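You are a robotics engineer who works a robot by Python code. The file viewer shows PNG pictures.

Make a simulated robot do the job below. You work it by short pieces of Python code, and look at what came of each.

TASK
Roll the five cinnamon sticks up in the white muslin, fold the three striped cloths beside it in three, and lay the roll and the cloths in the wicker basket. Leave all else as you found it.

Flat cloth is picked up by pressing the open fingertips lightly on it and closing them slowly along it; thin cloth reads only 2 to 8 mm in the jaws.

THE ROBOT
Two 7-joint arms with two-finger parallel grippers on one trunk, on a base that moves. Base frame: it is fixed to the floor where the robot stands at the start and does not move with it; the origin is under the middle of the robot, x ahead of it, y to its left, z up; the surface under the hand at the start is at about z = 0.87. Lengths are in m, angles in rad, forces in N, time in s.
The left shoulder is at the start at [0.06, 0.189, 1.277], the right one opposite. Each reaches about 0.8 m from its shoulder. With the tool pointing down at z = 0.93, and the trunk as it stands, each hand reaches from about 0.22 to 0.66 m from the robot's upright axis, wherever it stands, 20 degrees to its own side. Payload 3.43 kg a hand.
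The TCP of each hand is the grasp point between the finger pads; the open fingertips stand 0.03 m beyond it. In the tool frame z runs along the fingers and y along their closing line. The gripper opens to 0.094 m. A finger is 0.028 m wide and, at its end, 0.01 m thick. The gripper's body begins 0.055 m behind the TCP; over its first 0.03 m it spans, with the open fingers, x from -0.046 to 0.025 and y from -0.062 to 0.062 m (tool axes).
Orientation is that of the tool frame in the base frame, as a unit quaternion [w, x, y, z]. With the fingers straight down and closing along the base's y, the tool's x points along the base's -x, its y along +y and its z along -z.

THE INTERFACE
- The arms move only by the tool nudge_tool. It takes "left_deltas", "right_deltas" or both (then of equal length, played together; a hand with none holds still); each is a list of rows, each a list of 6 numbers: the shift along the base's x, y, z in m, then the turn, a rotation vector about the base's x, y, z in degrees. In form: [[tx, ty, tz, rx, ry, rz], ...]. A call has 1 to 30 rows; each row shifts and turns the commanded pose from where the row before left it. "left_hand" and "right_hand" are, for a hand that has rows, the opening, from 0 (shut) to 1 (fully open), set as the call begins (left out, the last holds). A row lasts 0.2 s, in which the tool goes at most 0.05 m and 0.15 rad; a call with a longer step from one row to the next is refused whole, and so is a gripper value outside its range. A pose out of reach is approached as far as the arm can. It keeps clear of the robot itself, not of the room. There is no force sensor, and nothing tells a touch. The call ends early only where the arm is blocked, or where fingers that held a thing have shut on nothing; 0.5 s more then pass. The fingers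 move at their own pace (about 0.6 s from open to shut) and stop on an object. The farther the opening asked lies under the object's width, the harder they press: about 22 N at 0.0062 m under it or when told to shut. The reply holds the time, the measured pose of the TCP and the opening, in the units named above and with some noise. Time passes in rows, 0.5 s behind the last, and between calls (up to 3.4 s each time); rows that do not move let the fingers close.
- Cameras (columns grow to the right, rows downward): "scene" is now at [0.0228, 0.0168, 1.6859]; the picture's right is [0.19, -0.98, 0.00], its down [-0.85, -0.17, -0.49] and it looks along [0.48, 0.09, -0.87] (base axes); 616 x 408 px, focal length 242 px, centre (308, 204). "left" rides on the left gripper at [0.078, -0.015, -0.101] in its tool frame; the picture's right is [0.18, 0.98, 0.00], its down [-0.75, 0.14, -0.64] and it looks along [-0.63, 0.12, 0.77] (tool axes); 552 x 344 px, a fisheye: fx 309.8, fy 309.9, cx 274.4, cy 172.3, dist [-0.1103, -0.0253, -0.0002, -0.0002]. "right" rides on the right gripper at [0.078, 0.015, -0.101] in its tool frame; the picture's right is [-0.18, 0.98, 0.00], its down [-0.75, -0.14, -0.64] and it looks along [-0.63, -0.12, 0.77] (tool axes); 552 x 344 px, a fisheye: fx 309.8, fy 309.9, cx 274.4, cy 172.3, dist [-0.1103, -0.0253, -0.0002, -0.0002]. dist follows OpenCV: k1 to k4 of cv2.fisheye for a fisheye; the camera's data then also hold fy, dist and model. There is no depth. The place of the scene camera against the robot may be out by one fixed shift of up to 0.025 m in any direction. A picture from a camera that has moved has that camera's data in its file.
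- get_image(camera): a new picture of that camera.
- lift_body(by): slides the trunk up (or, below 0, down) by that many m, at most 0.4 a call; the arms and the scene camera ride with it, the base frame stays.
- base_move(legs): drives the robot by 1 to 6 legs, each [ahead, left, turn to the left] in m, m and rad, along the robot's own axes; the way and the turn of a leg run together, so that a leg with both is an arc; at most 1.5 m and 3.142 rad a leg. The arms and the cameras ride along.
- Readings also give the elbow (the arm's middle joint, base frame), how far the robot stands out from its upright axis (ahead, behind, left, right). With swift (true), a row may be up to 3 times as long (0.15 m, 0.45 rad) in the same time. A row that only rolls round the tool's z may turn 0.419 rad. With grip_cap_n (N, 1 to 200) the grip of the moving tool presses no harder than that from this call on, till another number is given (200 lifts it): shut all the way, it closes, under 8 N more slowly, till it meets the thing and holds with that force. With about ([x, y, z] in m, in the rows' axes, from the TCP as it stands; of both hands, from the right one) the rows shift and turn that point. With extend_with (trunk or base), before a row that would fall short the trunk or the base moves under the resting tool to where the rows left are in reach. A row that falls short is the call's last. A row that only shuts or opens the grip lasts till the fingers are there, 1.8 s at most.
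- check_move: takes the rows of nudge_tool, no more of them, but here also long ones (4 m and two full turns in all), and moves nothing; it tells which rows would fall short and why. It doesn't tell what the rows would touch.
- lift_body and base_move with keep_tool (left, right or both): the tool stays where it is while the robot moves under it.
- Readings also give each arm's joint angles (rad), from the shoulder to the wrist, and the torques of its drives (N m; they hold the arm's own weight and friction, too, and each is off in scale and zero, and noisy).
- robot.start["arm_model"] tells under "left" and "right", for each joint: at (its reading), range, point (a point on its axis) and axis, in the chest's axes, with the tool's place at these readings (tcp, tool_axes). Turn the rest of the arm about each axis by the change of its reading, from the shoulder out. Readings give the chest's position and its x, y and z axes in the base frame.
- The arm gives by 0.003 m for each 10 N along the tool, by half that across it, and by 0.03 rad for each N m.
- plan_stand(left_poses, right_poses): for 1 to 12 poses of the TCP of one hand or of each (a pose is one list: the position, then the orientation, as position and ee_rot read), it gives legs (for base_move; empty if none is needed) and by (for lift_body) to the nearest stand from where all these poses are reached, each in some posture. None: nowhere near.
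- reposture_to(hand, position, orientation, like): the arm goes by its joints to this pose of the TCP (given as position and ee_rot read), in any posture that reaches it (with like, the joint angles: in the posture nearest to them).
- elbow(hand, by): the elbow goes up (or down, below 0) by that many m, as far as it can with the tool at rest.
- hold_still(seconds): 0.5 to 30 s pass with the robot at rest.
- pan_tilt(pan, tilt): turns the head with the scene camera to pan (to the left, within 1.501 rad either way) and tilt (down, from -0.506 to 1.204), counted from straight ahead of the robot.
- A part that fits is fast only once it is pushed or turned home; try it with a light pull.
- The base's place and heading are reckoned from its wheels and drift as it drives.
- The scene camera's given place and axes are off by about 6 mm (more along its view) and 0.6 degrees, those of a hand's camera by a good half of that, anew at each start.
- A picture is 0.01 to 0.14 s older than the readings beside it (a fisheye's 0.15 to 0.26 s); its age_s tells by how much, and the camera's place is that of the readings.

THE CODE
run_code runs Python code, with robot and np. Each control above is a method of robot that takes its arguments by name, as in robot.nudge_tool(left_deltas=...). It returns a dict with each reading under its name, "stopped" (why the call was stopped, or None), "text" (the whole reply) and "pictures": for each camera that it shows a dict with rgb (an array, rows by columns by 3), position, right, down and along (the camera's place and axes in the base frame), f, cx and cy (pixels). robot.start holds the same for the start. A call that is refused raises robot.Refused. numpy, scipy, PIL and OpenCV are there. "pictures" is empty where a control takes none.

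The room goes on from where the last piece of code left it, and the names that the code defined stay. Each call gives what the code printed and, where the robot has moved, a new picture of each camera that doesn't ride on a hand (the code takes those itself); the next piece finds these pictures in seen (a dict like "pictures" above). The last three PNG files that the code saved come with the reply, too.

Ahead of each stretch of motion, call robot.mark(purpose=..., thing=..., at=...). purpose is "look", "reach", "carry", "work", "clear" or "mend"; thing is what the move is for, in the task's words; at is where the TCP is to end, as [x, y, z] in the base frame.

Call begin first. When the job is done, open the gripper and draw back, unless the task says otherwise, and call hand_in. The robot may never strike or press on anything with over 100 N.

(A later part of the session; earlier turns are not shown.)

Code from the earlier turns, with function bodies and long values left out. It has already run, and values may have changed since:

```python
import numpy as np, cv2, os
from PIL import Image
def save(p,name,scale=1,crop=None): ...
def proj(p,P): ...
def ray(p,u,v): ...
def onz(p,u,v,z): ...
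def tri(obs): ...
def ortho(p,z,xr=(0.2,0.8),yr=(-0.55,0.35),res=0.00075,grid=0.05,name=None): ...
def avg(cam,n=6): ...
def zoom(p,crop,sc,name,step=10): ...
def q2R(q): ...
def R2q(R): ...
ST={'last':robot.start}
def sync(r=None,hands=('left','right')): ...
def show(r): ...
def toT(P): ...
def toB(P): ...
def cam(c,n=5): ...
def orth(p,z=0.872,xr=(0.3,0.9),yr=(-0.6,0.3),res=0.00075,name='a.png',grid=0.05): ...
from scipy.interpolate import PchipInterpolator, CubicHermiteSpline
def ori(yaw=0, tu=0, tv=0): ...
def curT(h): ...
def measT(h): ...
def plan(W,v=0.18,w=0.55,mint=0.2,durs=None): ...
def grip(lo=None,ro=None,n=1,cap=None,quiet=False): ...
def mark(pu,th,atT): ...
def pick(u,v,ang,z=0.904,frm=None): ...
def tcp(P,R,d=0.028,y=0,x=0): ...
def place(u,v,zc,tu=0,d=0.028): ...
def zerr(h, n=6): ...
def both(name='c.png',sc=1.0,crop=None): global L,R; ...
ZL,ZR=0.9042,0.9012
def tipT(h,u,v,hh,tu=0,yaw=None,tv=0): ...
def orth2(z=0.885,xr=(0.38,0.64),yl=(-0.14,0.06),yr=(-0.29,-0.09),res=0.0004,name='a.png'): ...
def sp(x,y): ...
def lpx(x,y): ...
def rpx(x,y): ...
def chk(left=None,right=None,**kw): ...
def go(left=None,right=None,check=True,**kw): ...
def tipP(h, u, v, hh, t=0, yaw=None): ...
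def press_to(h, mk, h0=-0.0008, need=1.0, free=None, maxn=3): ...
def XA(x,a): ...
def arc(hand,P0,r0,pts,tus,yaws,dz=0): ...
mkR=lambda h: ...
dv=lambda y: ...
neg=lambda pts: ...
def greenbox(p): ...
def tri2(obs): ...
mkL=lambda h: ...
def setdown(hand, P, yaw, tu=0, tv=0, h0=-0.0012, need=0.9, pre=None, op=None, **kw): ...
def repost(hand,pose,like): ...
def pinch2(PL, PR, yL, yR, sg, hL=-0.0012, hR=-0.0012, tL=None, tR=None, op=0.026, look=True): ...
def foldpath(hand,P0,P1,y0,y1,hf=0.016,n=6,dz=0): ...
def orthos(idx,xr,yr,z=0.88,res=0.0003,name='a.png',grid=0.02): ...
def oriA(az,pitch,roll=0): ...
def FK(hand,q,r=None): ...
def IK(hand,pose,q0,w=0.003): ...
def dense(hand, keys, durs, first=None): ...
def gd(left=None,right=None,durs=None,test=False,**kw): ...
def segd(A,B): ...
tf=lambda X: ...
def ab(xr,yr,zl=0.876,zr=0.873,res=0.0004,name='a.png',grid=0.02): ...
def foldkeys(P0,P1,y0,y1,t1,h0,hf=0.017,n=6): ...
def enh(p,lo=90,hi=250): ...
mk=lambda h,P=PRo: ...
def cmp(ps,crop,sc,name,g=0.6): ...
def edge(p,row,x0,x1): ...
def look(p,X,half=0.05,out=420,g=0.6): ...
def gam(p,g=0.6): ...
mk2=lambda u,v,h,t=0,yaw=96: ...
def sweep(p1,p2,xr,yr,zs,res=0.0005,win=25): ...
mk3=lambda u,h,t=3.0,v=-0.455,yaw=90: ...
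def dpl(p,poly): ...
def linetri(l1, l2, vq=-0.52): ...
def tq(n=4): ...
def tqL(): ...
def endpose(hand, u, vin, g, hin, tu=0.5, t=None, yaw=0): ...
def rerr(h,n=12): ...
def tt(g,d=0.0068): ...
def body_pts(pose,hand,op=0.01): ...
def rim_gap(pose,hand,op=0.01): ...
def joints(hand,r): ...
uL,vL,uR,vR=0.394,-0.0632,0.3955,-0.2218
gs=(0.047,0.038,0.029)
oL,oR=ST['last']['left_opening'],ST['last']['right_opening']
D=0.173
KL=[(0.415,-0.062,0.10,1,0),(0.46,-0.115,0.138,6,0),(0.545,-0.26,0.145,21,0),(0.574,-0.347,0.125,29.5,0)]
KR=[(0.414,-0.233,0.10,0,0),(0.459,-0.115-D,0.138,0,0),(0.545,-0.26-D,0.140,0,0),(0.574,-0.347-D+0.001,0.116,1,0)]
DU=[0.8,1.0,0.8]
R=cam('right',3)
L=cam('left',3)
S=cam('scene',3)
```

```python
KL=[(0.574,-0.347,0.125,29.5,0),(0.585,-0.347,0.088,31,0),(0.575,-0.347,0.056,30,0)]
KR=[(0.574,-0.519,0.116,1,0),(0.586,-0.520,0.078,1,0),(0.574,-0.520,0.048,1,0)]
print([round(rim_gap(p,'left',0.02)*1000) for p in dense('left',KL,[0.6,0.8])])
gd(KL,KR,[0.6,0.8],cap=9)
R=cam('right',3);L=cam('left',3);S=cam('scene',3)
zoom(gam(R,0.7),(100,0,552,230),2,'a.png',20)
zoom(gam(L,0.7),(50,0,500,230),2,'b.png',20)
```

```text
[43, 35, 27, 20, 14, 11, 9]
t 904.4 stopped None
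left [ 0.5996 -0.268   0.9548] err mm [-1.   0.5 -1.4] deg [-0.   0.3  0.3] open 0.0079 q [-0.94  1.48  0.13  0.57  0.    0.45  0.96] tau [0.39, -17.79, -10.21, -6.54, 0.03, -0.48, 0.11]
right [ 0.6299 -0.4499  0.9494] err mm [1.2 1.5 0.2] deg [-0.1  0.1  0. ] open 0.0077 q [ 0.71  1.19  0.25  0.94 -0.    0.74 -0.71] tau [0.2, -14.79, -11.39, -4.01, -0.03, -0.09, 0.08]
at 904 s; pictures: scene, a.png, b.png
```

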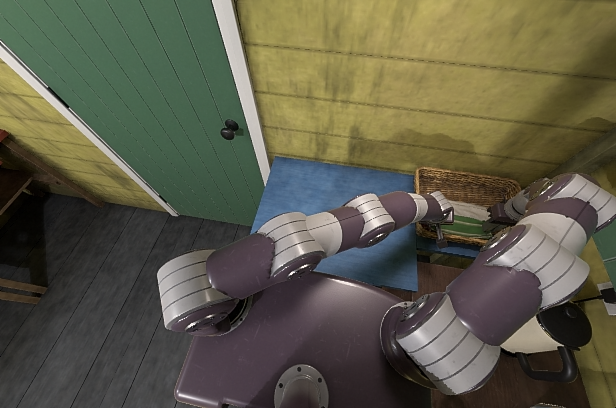

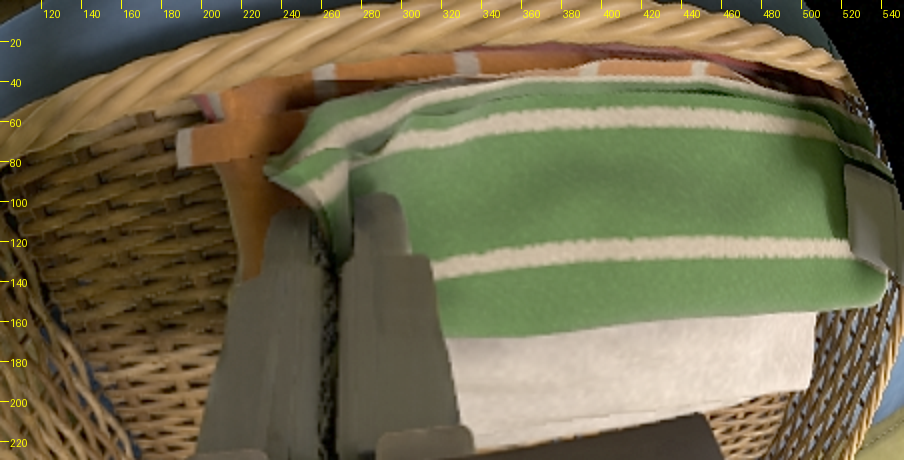

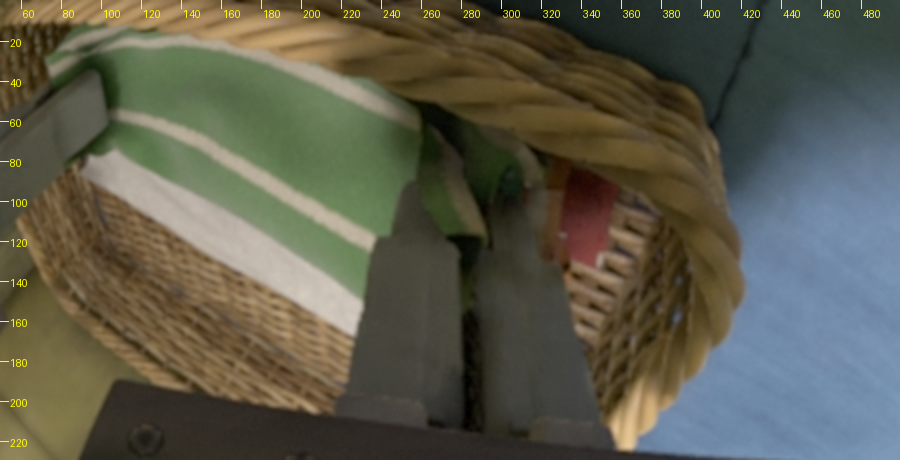

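```python
mark('clear','green striped cloth',(0.578,-0.52,ZR+0.095))
gd(None,[(0.574,-0.520,0.048,1,0),(0.575,-0.526,0.048,1.5,0),(0.578,-0.527,0.066,1.5,0),(0.578,-0.518,0.097,1,0)],[0.6,0.4,0.4],ro=0.042,cap=20)
R=cam('right',3)
zoom(gam(R,0.7),(100,0,552,230),2,'a.png',20)
```

```text
t 906.3 stopped None
left [ 0.5997 -0.268   0.9551] err mm [-0.9  0.5 -1.1] deg [-0.   0.3  0.3] open 0.0079 q [-0.94  1.48  0.13  0.56  0.    0.45  0.96] tau [-0.08, -17.65, -10.34, -7.17, -0.02, -0.47, 0.2]
right [ 0.6337 -0.4476  0.9987] err mm [1.2 1.3 0.5] deg [0.  0.2 0. ] open 0.0418 q [ 0.7   1.07  0.24  1.01 -0.    0.8  -0.71] tau [0.39, -14.84, -11.83, -4.97, 0.1, 0.07, 0.07]
at 906 s; pictures: scene, a.png
```

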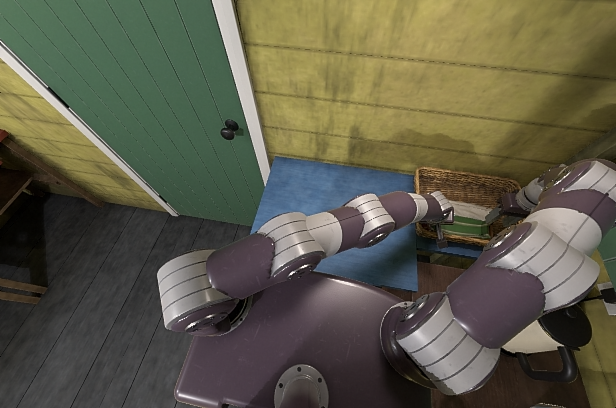

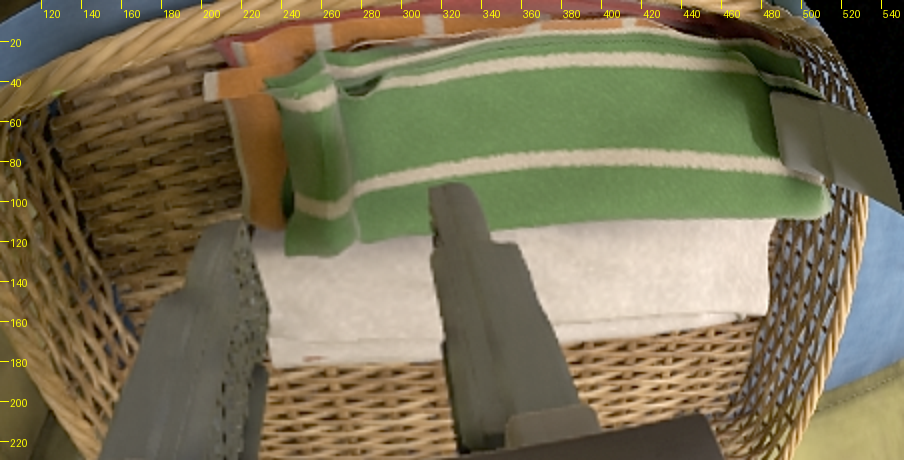

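```python
R=cam('right',8);L=cam('left',8);S=cam('scene',8)
zoom(gam(R,0.6),(190,10,330,140),7,'a.png',10)
zoom(gam(L,0.6),(50,0,190,110),7,'b.png',10)
zoom(gam(S,0.7),(455,195,515,245),16,'c.png',5)
```

```text
at 906 s; pictures: a.png, b.png, c.png
```

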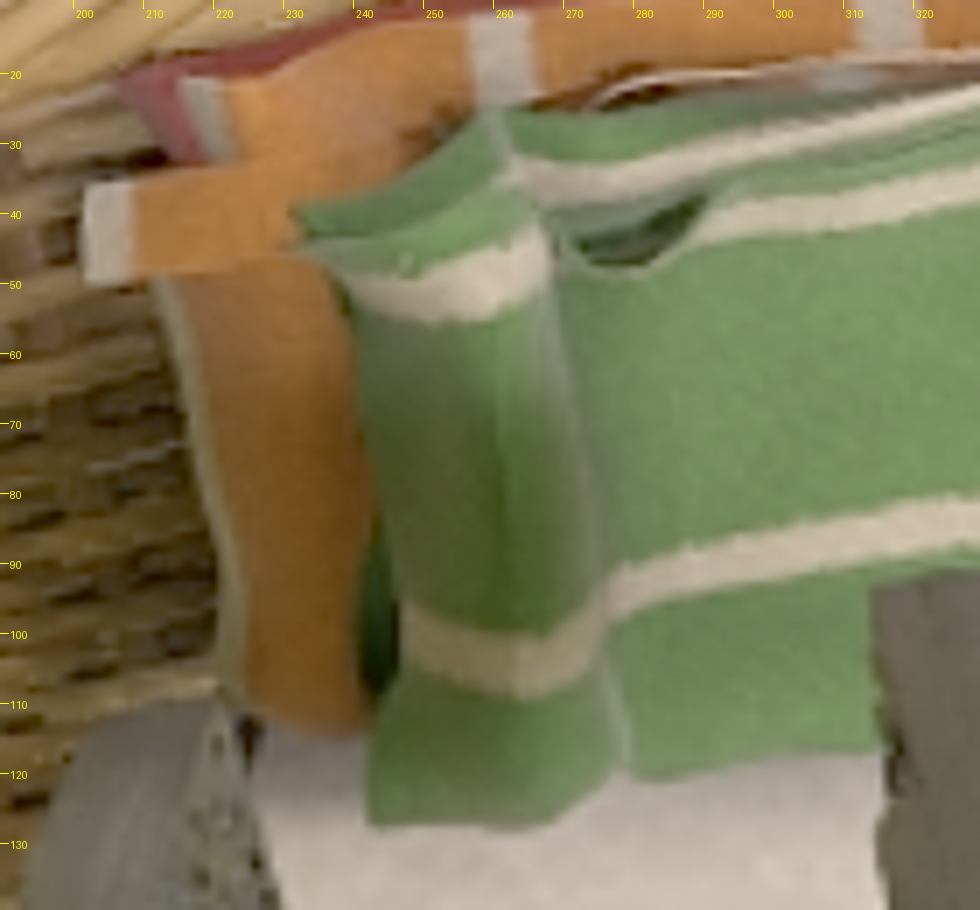

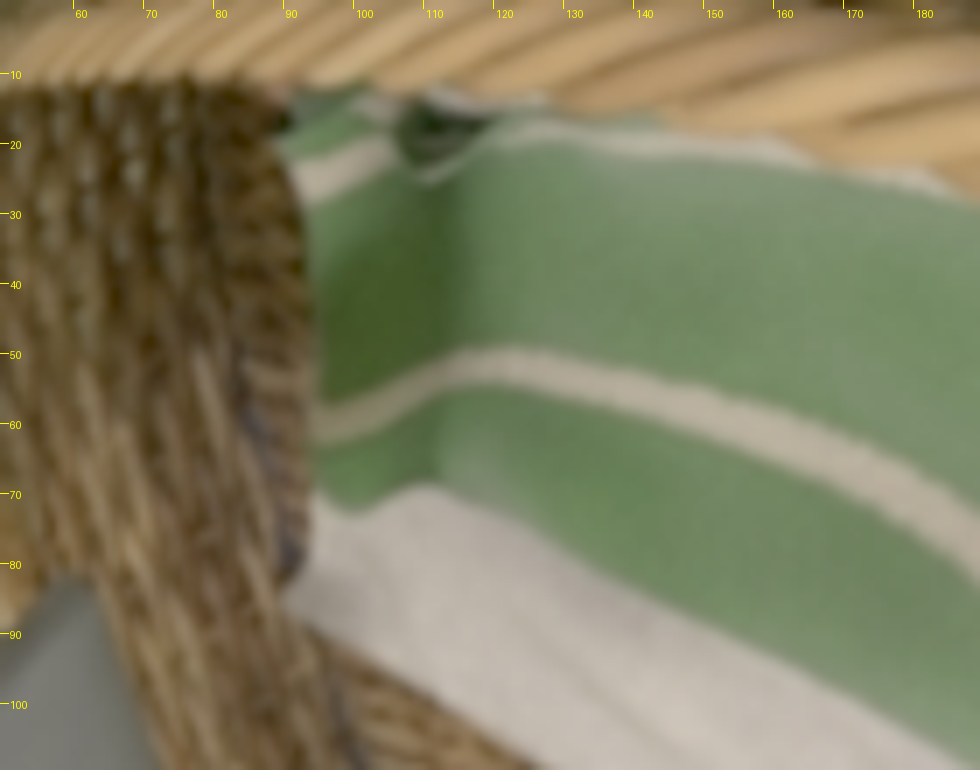

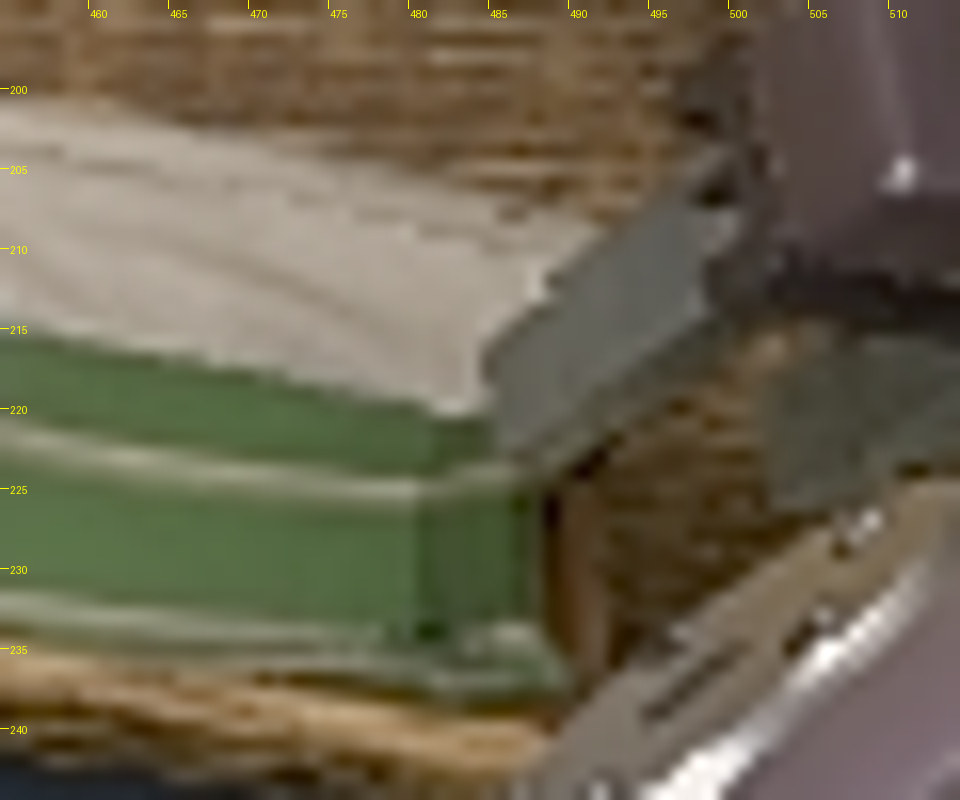

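```python
print('foot',tri([(R,278,94),(L,115,52),(S,481,225.3)]),tri([(R,278,94),(L,115,52)]))
print('top',tri([(R,266,105),(L,95,60),(S,487,223.7)]),tri([(R,266,105),(L,95,60)]))
print('curl',tri([(R,279,47),(L,111,25)]))
for z in (0.905,0.915,0.925): print(z,onz(R,247,98,z).round(3),onz(R,221,80,z-0.015).round(3),onz(R,380,78,z-0.01).round(3))
def azi(p,Rr):
    w=np.array(p)-Rr.apply([0,0,1])*0.205
    return round(float(np.arctan2(-(w[1]+0.174),w[0]-0.178)),3)
print(azi(*tipP('right',0.572,-0.546,0.033,3,0)),azi(*tipT('right',0.578,-0.565,0.035,0,0,-15)))
```

```text
foot (array([ 0.59738569, -0.51903932,  0.90003241]), array([0.0014, 0.0029, 0.004 ])) (array([ 0.59875879, -0.51750172,  0.89863955]), array([0.0008, 0.0008]))
top (array([ 0.59524139, -0.52707159,  0.91920611]), array([0.0019, 0.0025, 0.004 ])) (array([ 0.59599874, -0.5252428 ,  0.91791801]), array([0.0005, 0.0005]))
curl (array([ 0.56263875, -0.50975085,  0.9029842 ]), array([0.002, 0.002]))
0.905 [ 0.594 -0.539  0.905] [ 0.582 -0.558  0.89 ] [ 0.596 -0.44   0.895]
0.915 [ 0.589 -0.537  0.915] [ 0.578 -0.555  0.9  ] [ 0.592 -0.443  0.905]
0.925 [ 0.585 -0.535  0.925] [ 0.574 -0.552  0.91 ] [ 0.587 -0.446  0.915]
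0.757 0.69
at 906 s; pictures: none, as the robot has not moved
```

```python
mark('work','green striped cloth',(0.577,-0.558,ZR+0.06))
W=[tipT('right',0.577,-0.492,0.060,0,0,-11),tipT('right',0.577,-0.500,0.036,0,0,-15),tipT('right',0.577,-0.556,0.032,0,0,-15),tipT('right',0.577,-0.566,0.065,0,0,-15)]
print([azi(*w) for w in W],[round(rim_gap(w,'right',0.016)*1000) for w in W])
go(right=W,ro=0.014,cap=20,durs=[0.6,0.4,1.0,0.4])
R=cam('right',4);L=cam('left',4);S=cam('scene',4)
zoom(gam(R,0.7),(150,0,552,200),3,'a.png',20)
zoom(gam(L,0.6),(50,0,350,150),4,'b.png',10)
zoom(gam(S,0.7),(410,185,520,255),10,'c.png',10)
```

```text
[0.6, 0.587, 0.678, 0.693] [36, 36, 36, 36]
t 909.2 stopped None
left [ 0.5998 -0.2681  0.9555] err mm [-0.8  0.4 -0.7] deg [-0.   0.3  0.3] open 0.0079 q [-0.94  1.48  0.13  0.56  0.    0.45  0.96] tau [0.08, -17.41, -10.3, -7.15, -0.04, -0.42, 0.17]
right [ 0.6377 -0.4887  0.9654] err mm [1.2 0.6 0.2] deg [0.1 0.2 0.2] open 0.0137 q [ 0.69  1.14  0.28  0.96 -0.35  0.62 -0.43] tau [-0.22, -15.1, -11.4, -4.44, -0.1, -0.02, 0.13]
at 909 s; pictures: scene, a.png, b.png, c.png
```

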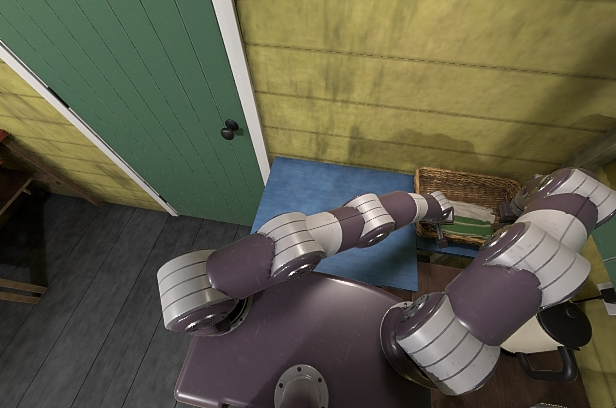

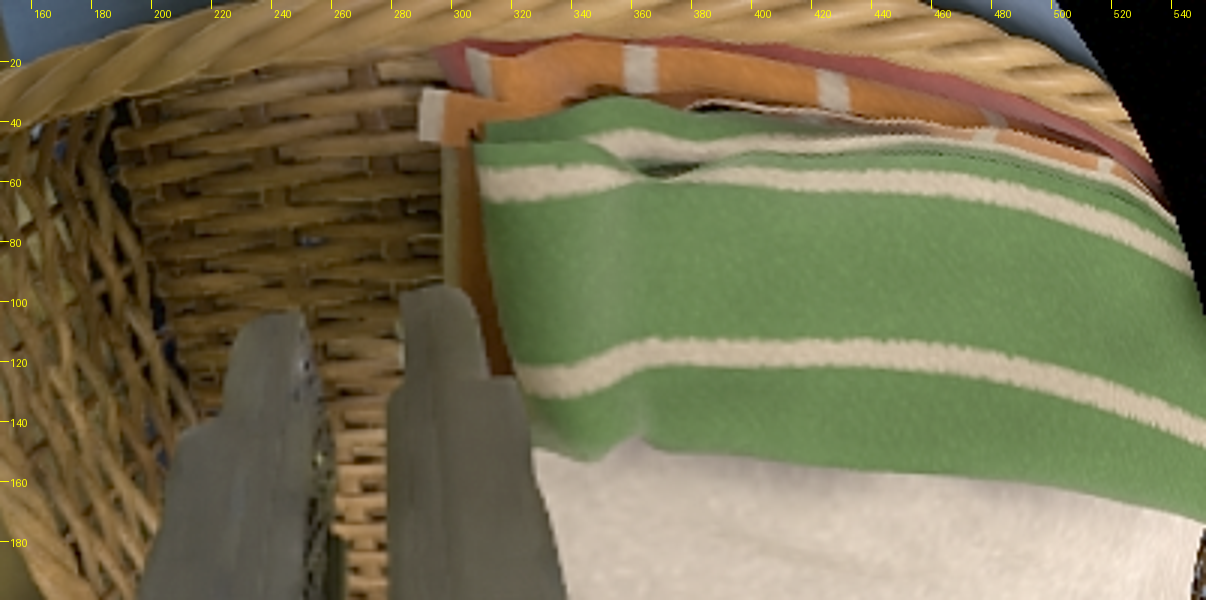

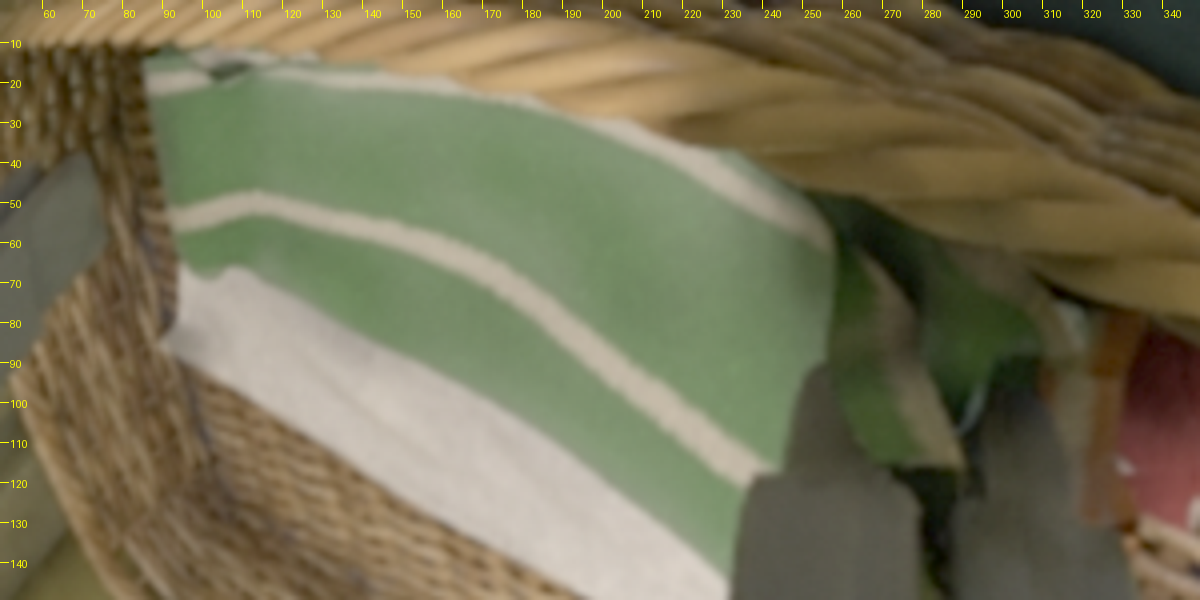

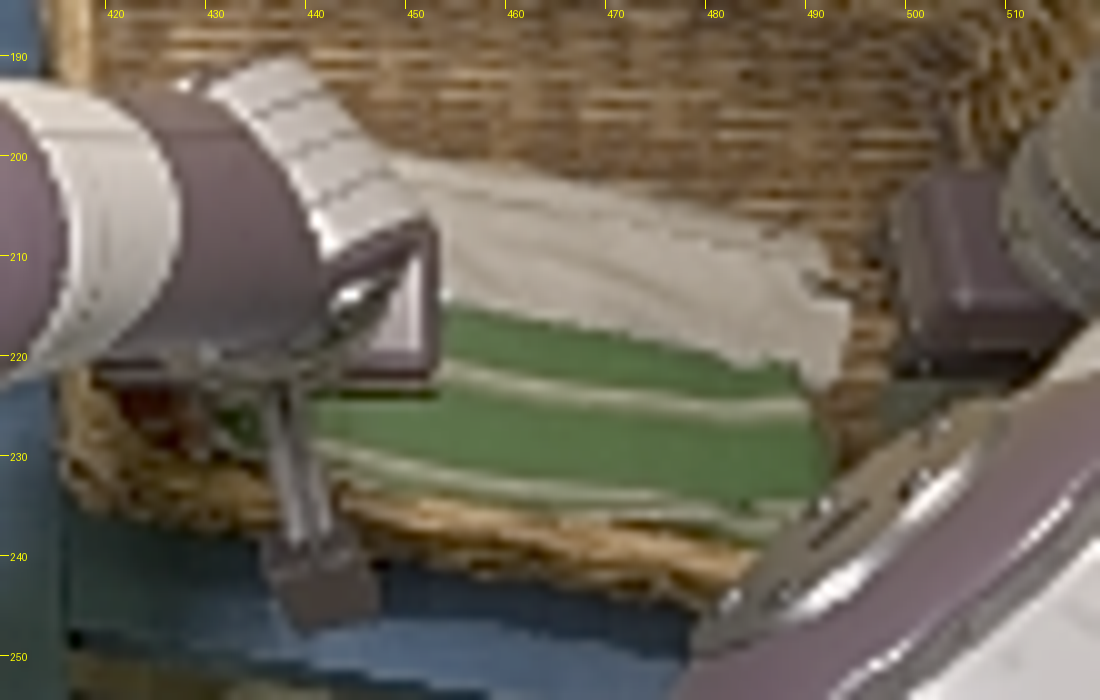

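```python
mark('clear','green striped cloth',(0.55,-0.30,ZL+0.125))
KL=[(0.575,-0.347,0.056,30,0),(0.575,-0.347,0.058,29.5,0),(0.570,-0.342,0.09,28.5,0),(0.55,-0.30,0.128,24,0)]
wl=dense('left',KL,[0.6,0.4,0.6])
print([round(rim_gap(p,'left',0.032)*1000) for p in wl])
gd(KL,None,[0.6,0.4,0.6],lo=0.030,cap=20)
R=cam('right',4);L=cam('left',4);S=cam('scene',4)
zoom(gam(R,0.7),(250,0,552,220),4,'a.png',20)
zoom(gam(L,0.6),(80,0,380,160),4,'b.png',10)
orth(gam(L,0.7),z=0.905,xr=(0.50,0.72),yr=(-0.60,-0.26),res=0.0004,name='c.png',grid=0.02)
```

```text
[3, 4, 4, 9, 20, 20, 30, 42]
t 911.3 stopped None
left [ 0.5713 -0.2264  1.0289] err mm [-0.9  0.4 -0.7] deg [-0.   0.5  0.2] open 0.0301 q [-0.93  1.04  0.3   0.93  0.02  0.46  0.93] tau [-0.01, -16.28, -10.21, -6.85, -0.05, -0.31, 0.2]
right [ 0.6379 -0.4885  0.9655] err mm [1.4 0.8 0.3] deg [0.1 0.2 0.2] open 0.0137 q [ 0.69  1.14  0.28  0.96 -0.35  0.63 -0.43] tau [0.37, -16.03, -11.55, -4.09, -0.27, -0.16, 0.16]
at 911 s; pictures: scene, a.png, b.png, c.png
```

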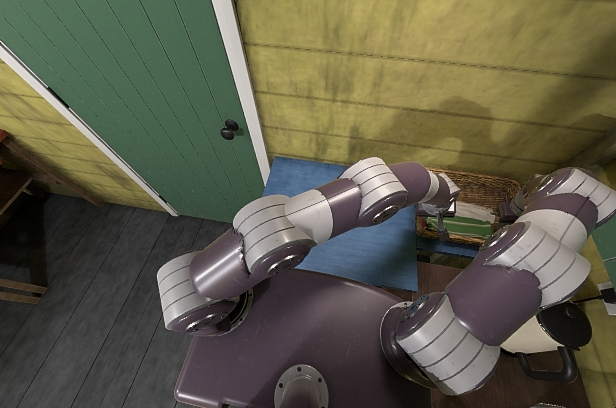

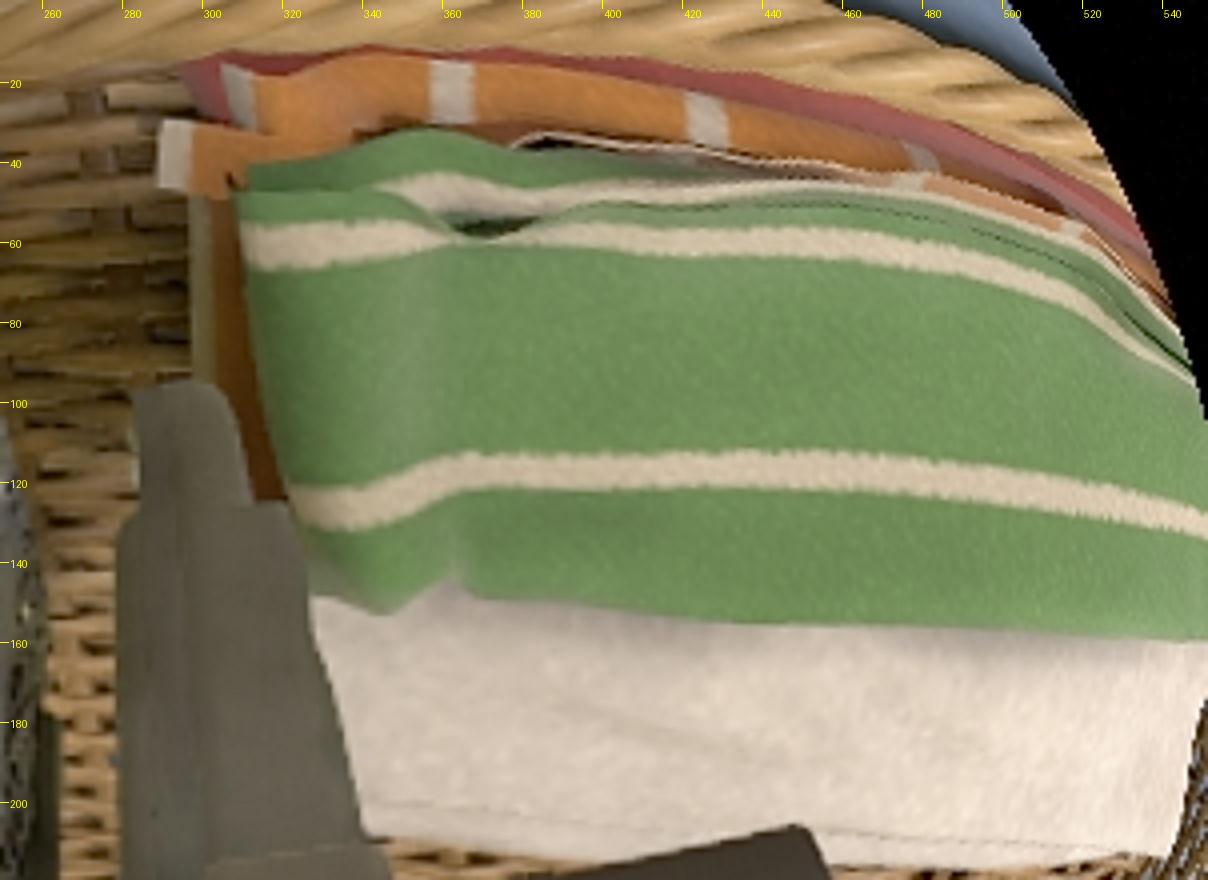

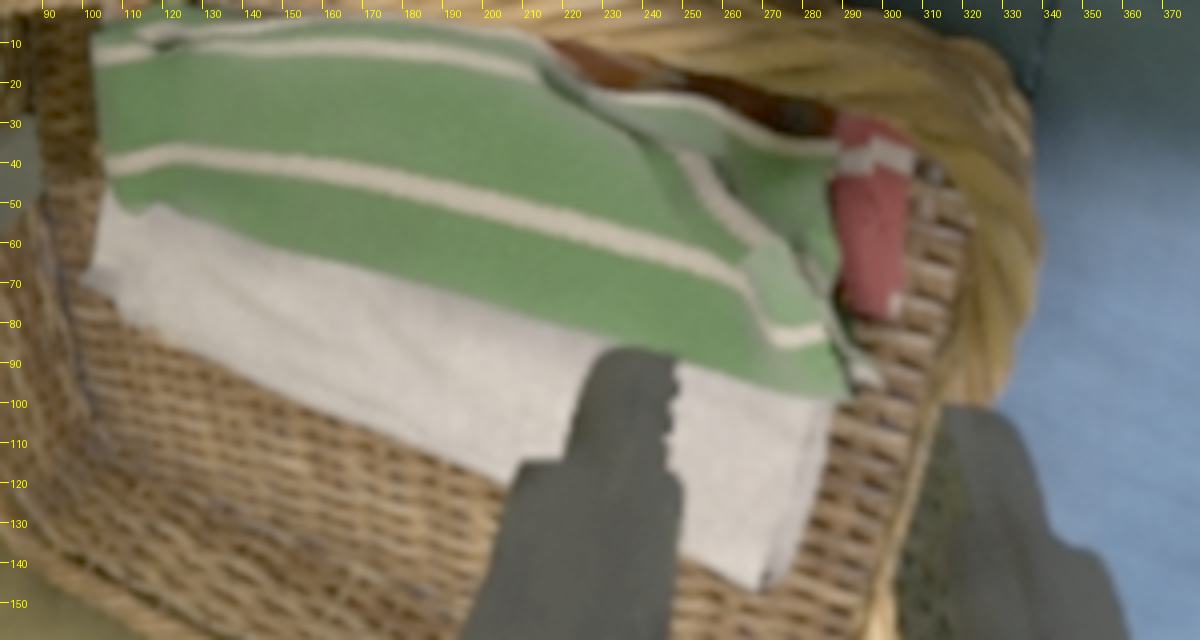

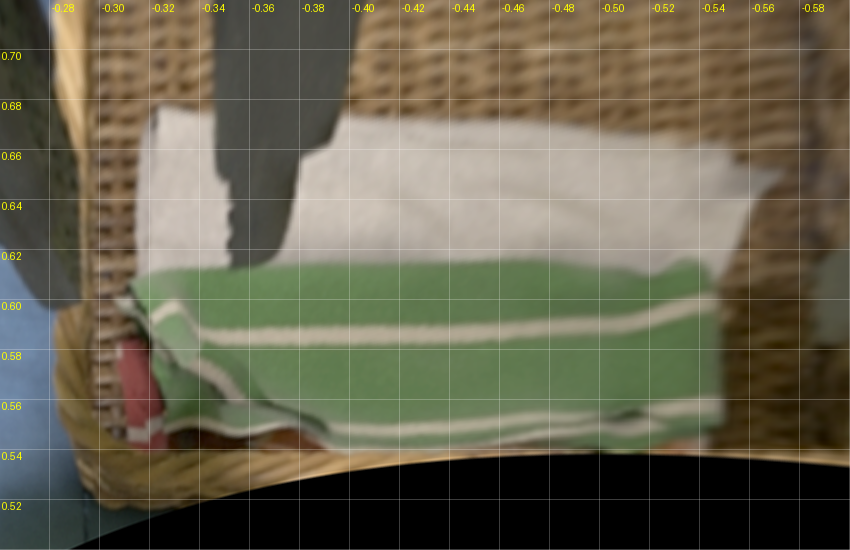

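```python
mark('reach','green striped cloth',(0.585,-0.40,ZR+0.045))
wl=dense('left',[(0.55,-0.30,0.128,24,0),(0.51,-0.16,0.14,10,0),(0.47,0.05,0.15,0,0)],[0.8,1.0])
n=len(wl)
K=np.array([(0.577,-0.566,0.065,-15),(0.58,-0.53,0.088,-9),(0.585,-0.405,0.088,10)]);tk=np.array([0,0.6,1.8])
Y=PchipInterpolator(tk,K)(np.linspace(0,1.8,n+1))[1:]
wr=[tipT('right',y[0],y[1],y[2],0,0,y[3]) for y in Y]
print([azi(*w) for w in wr],[round(rim_gap(w,'right',0.016)*1000) for w in wr])
go(left=wl,right=wr,lo=0.06,durs=[0.2]*n)
R=cam('right',6);L=cam('left',4);S=cam('scene',6)
zoom(gam(R,0.7),(200,0,480,180),4,'a.png',10)
zoom(gam(S,0.7),(405,185,475,250),14,'b.png',5)
orth(gam(R,0.7),z=0.905,xr=(0.50,0.72),yr=(-0.60,-0.26),res=0.0004,name='c.png',grid=0.02)
```

```text
[0.687, 0.68, 0.671, 0.661, 0.65, 0.638, 0.623, 0.607, 0.589] [37, 40, 42, 43, 44, 45, 46, 46, 46]
t 914.4 stopped None
left [0.4611 0.1033 1.053 ] err mm [-0.2  0.4 -1.2] deg [0.1 0.3 0.2] open 0.0599 q [-0.49  0.3   0.64  1.82  0.    0.38  0.5 ] tau [0.6, -9.88, -7.12, -4.2, -0.02, 0.04, 0.13]
right [ 0.6282 -0.3398  0.9894] err mm [0.5 1.5 0.7] deg [ 0.1  0.  -0.2] open 0.0137 q [ 0.58  0.97  0.33  1.17  0.21  0.78 -0.74] tau [0.51, -14.01, -11.23, -4.01, 0.21, 0.21, 0.14]
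at 914 s; pictures: scene, a.png, b.png, c.png
```

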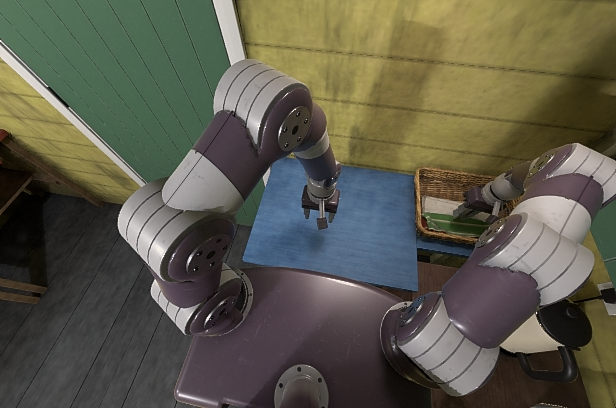

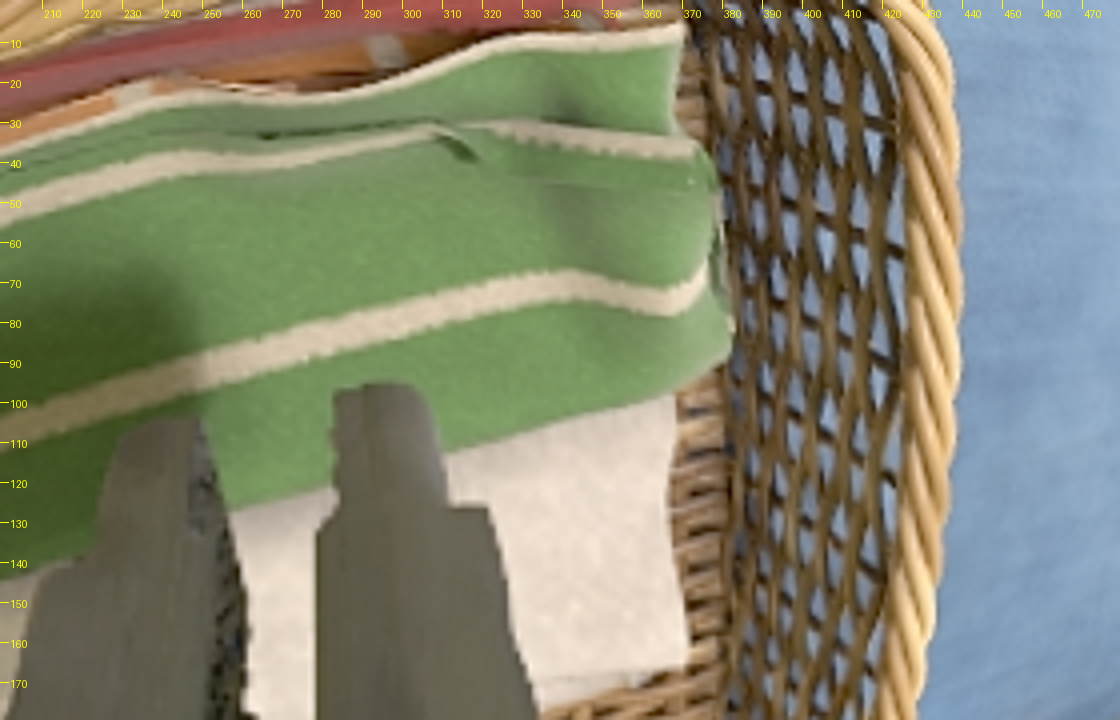

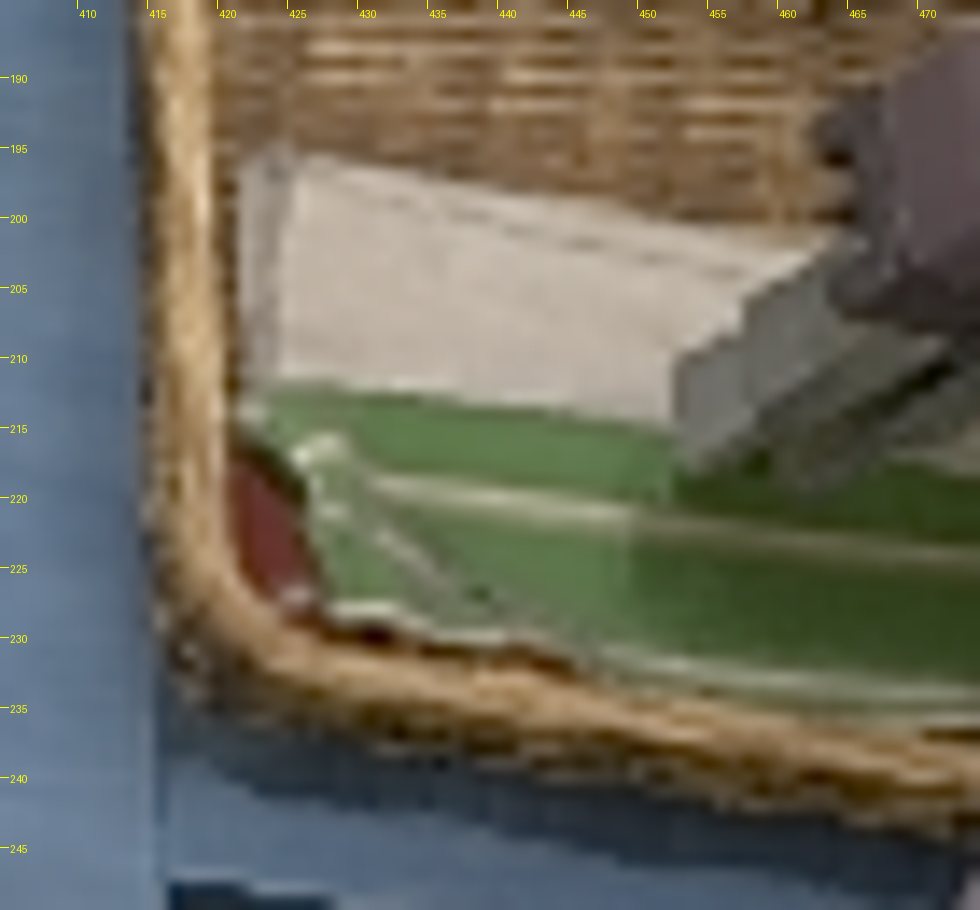

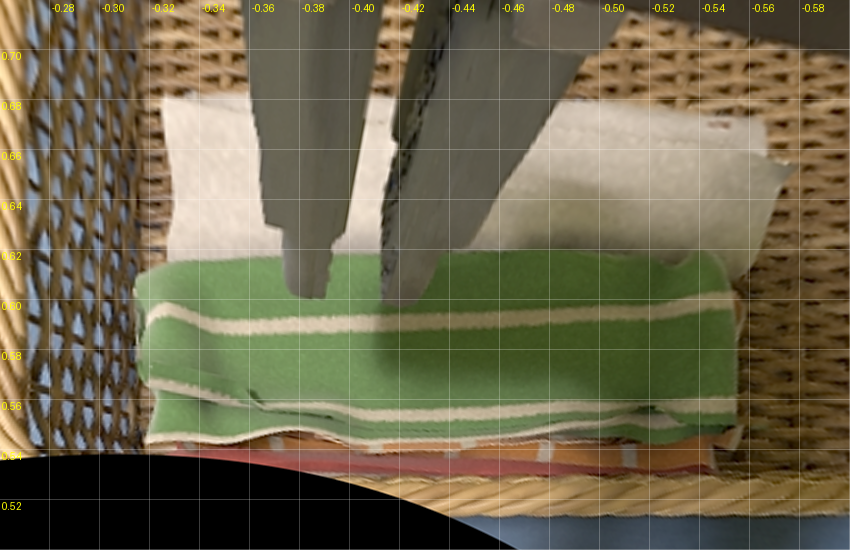

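```python
print('corner stripe end',tri([(R,373,36),(S,428,221)]))
print('corner tip',tri([(R,373,47),(S,428.5,219)]))
print('hump',tri([(R,366,75),(S,427.5,215.8)]))
print('foot',tri([(R,340,70),(S,432,219)]))
print('near fold end',tri([(R,369,8),(S,428,228)]))
```

```text
corner stripe end (array([ 0.56332983, -0.32718817,  0.92401281]), array([0.0024, 0.0024]))
corner tip (array([ 0.57067991, -0.32864599,  0.92535254]), array([0.0025, 0.0025]))
hump (array([ 0.59259212, -0.3311063 ,  0.91355381]), array([0.0002, 0.0002]))
foot (array([ 0.58657491, -0.34852202,  0.90850226]), array([0.0009, 0.0009]))
near fold end (array([ 0.54139526, -0.32707032,  0.92022188]), array([0.0007, 0.0007]))
at 914 s; pictures: none, as the robot has not moved
```

```python
mark('work','green striped cloth',(0.556,-0.335,ZR+0.09))
W=[tipT('right',0.588,-0.375,0.058,0,0,12),tipT('right',0.586,-0.352,0.044,0,0,12),tipT('right',0.556,-0.335,0.044,0,0,12),tipT('right',0.556,-0.338,0.095,0,0,10)]
print([azi(*w) for w in W],[round(rim_gap(w,'right',0.016)*1000) for w in W])
go(right=W,durs=[0.5,0.4,0.7,0.6])
R=cam('right',6);S=cam('scene',6)
zoom(gam(R,0.7),(60,0,420,220),3,'a.png',10)
zoom(gam(S,0.7),(405,175,525,255),9,'b.png',5)
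orth(gam(R,0.7),z=0.905,xr=(0.50,0.72),yr=(-0.60,-0.26),res=0.0004,name='c.png',grid=0.02)
```

```text
[0.547, 0.507, 0.507, 0.497] [47, 35, 15, 25]
t 917.2 stopped None
left [0.4614 0.1032 1.0531] err mm [ 0.1  0.3 -1.1] deg [0.1 0.3 0.2] open 0.0599 q [-0.49  0.3   0.64  1.82  0.    0.38  0.5 ] tau [0.1, -9.87, -7.23, -4.32, -0.01, 0.06, 0.17]
right [ 0.5921 -0.2769  0.9961] err mm [0.8 1.2 0.4] deg [-0.1 -0.1 -0.2] open 0.0137 q [ 0.49  0.75  0.46  1.43  0.27  0.6  -0.73] tau [0.6, -12.12, -10.63, -3.11, 0.11, 0.23, 0.16]
at 917 s; pictures: scene, a.png, b.png, c.png
```

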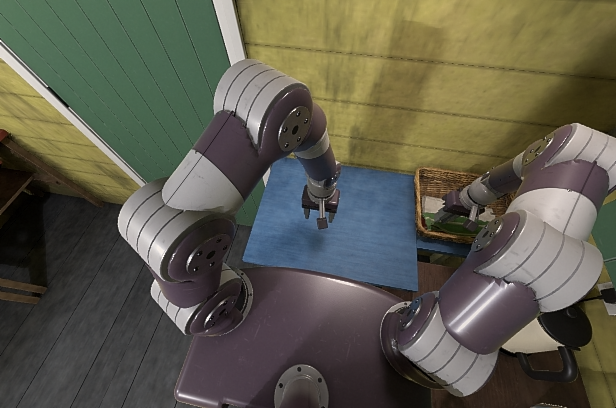

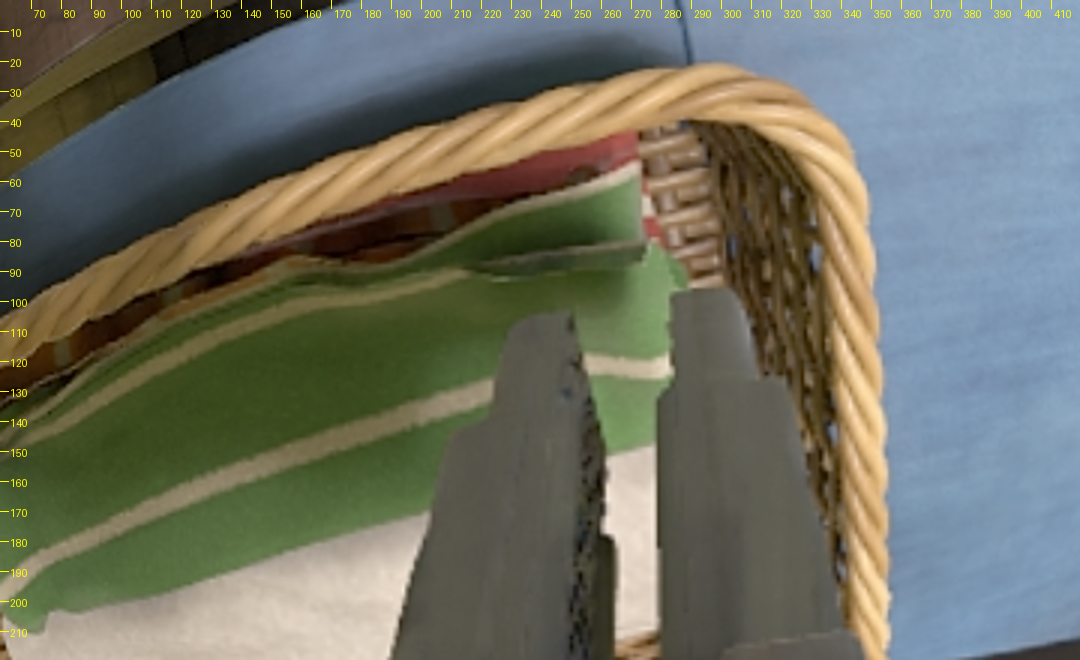

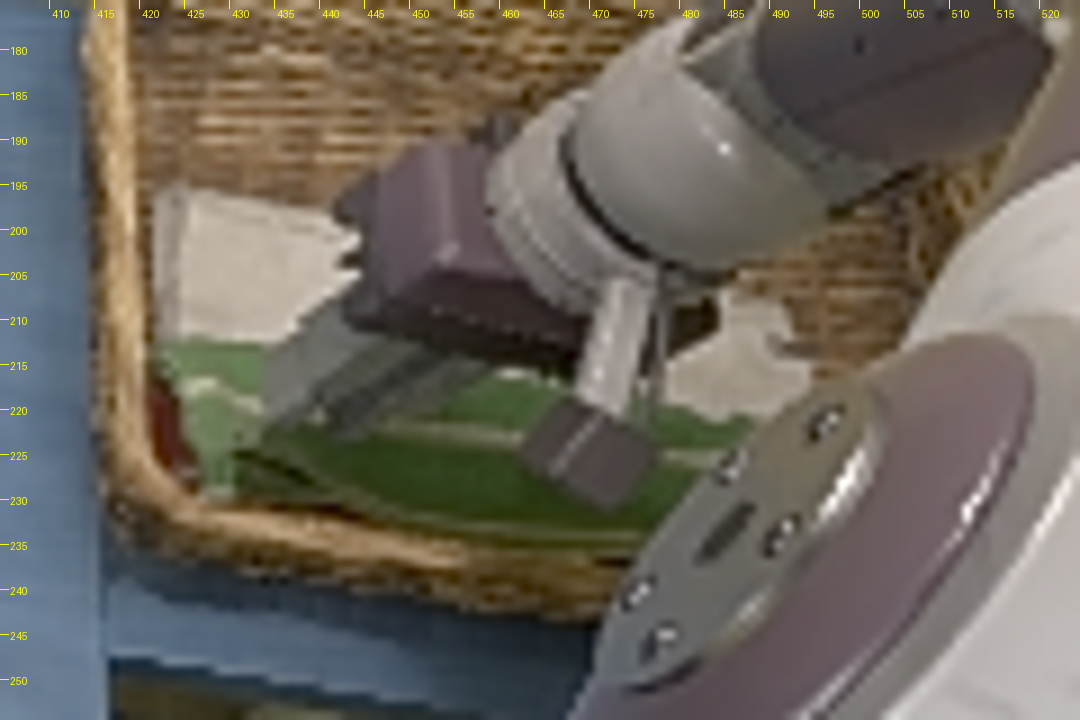

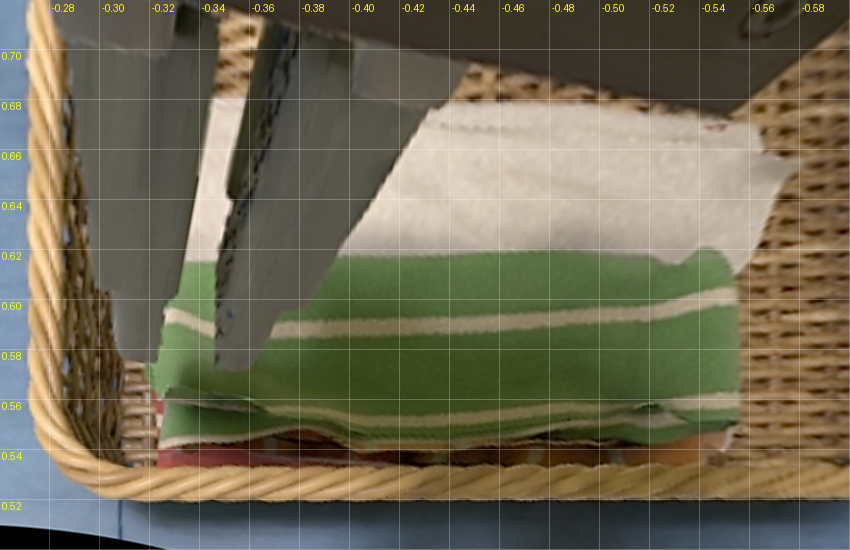

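```python
mark('clear','wicker basket',(0.47,-0.17,ZR+0.15))
go(right=[tipT('right',0.54,-0.315,0.13,0,0,7),tipT('right',0.47,-0.17,0.15,0,0,0)],ro=0.06,durs=[0.5,1.1])
S=cam('scene',8);R=cam('right',4)
zoom(gam(S,0.8),(400,155,540,260),8,'a.png',10)
zoom(gam(S,0.8),(0,0,616,408),2,'b.png',50)
S0=robot.start['pictures']['scene']
Image.fromarray(S0['rgb']).resize((1232,816),Image.BICUBIC).save('c.png')
```

```text
t 919.4 stopped None
left [0.4614 0.1037 1.053 ] err mm [ 0.1  0.8 -1.2] deg [0.1 0.3 0.2] open 0.0599 q [-0.49  0.31  0.64  1.82  0.    0.38  0.5 ] tau [0.03, -10.0, -7.27, -4.09, -0.05, 0.07, 0.16]
right [ 0.4868 -0.1141  1.0522] err mm [0.6 1.6 1. ] deg [0. 0. 0.] open 0.0601 q [-0.02  0.27  0.6   2.    0.    0.26  0.01] tau [0.04, -8.36, -8.76, -2.27, 0.01, -0.04, 0.17]
at 919 s; pictures: scene, a.png, b.png, c.png
```

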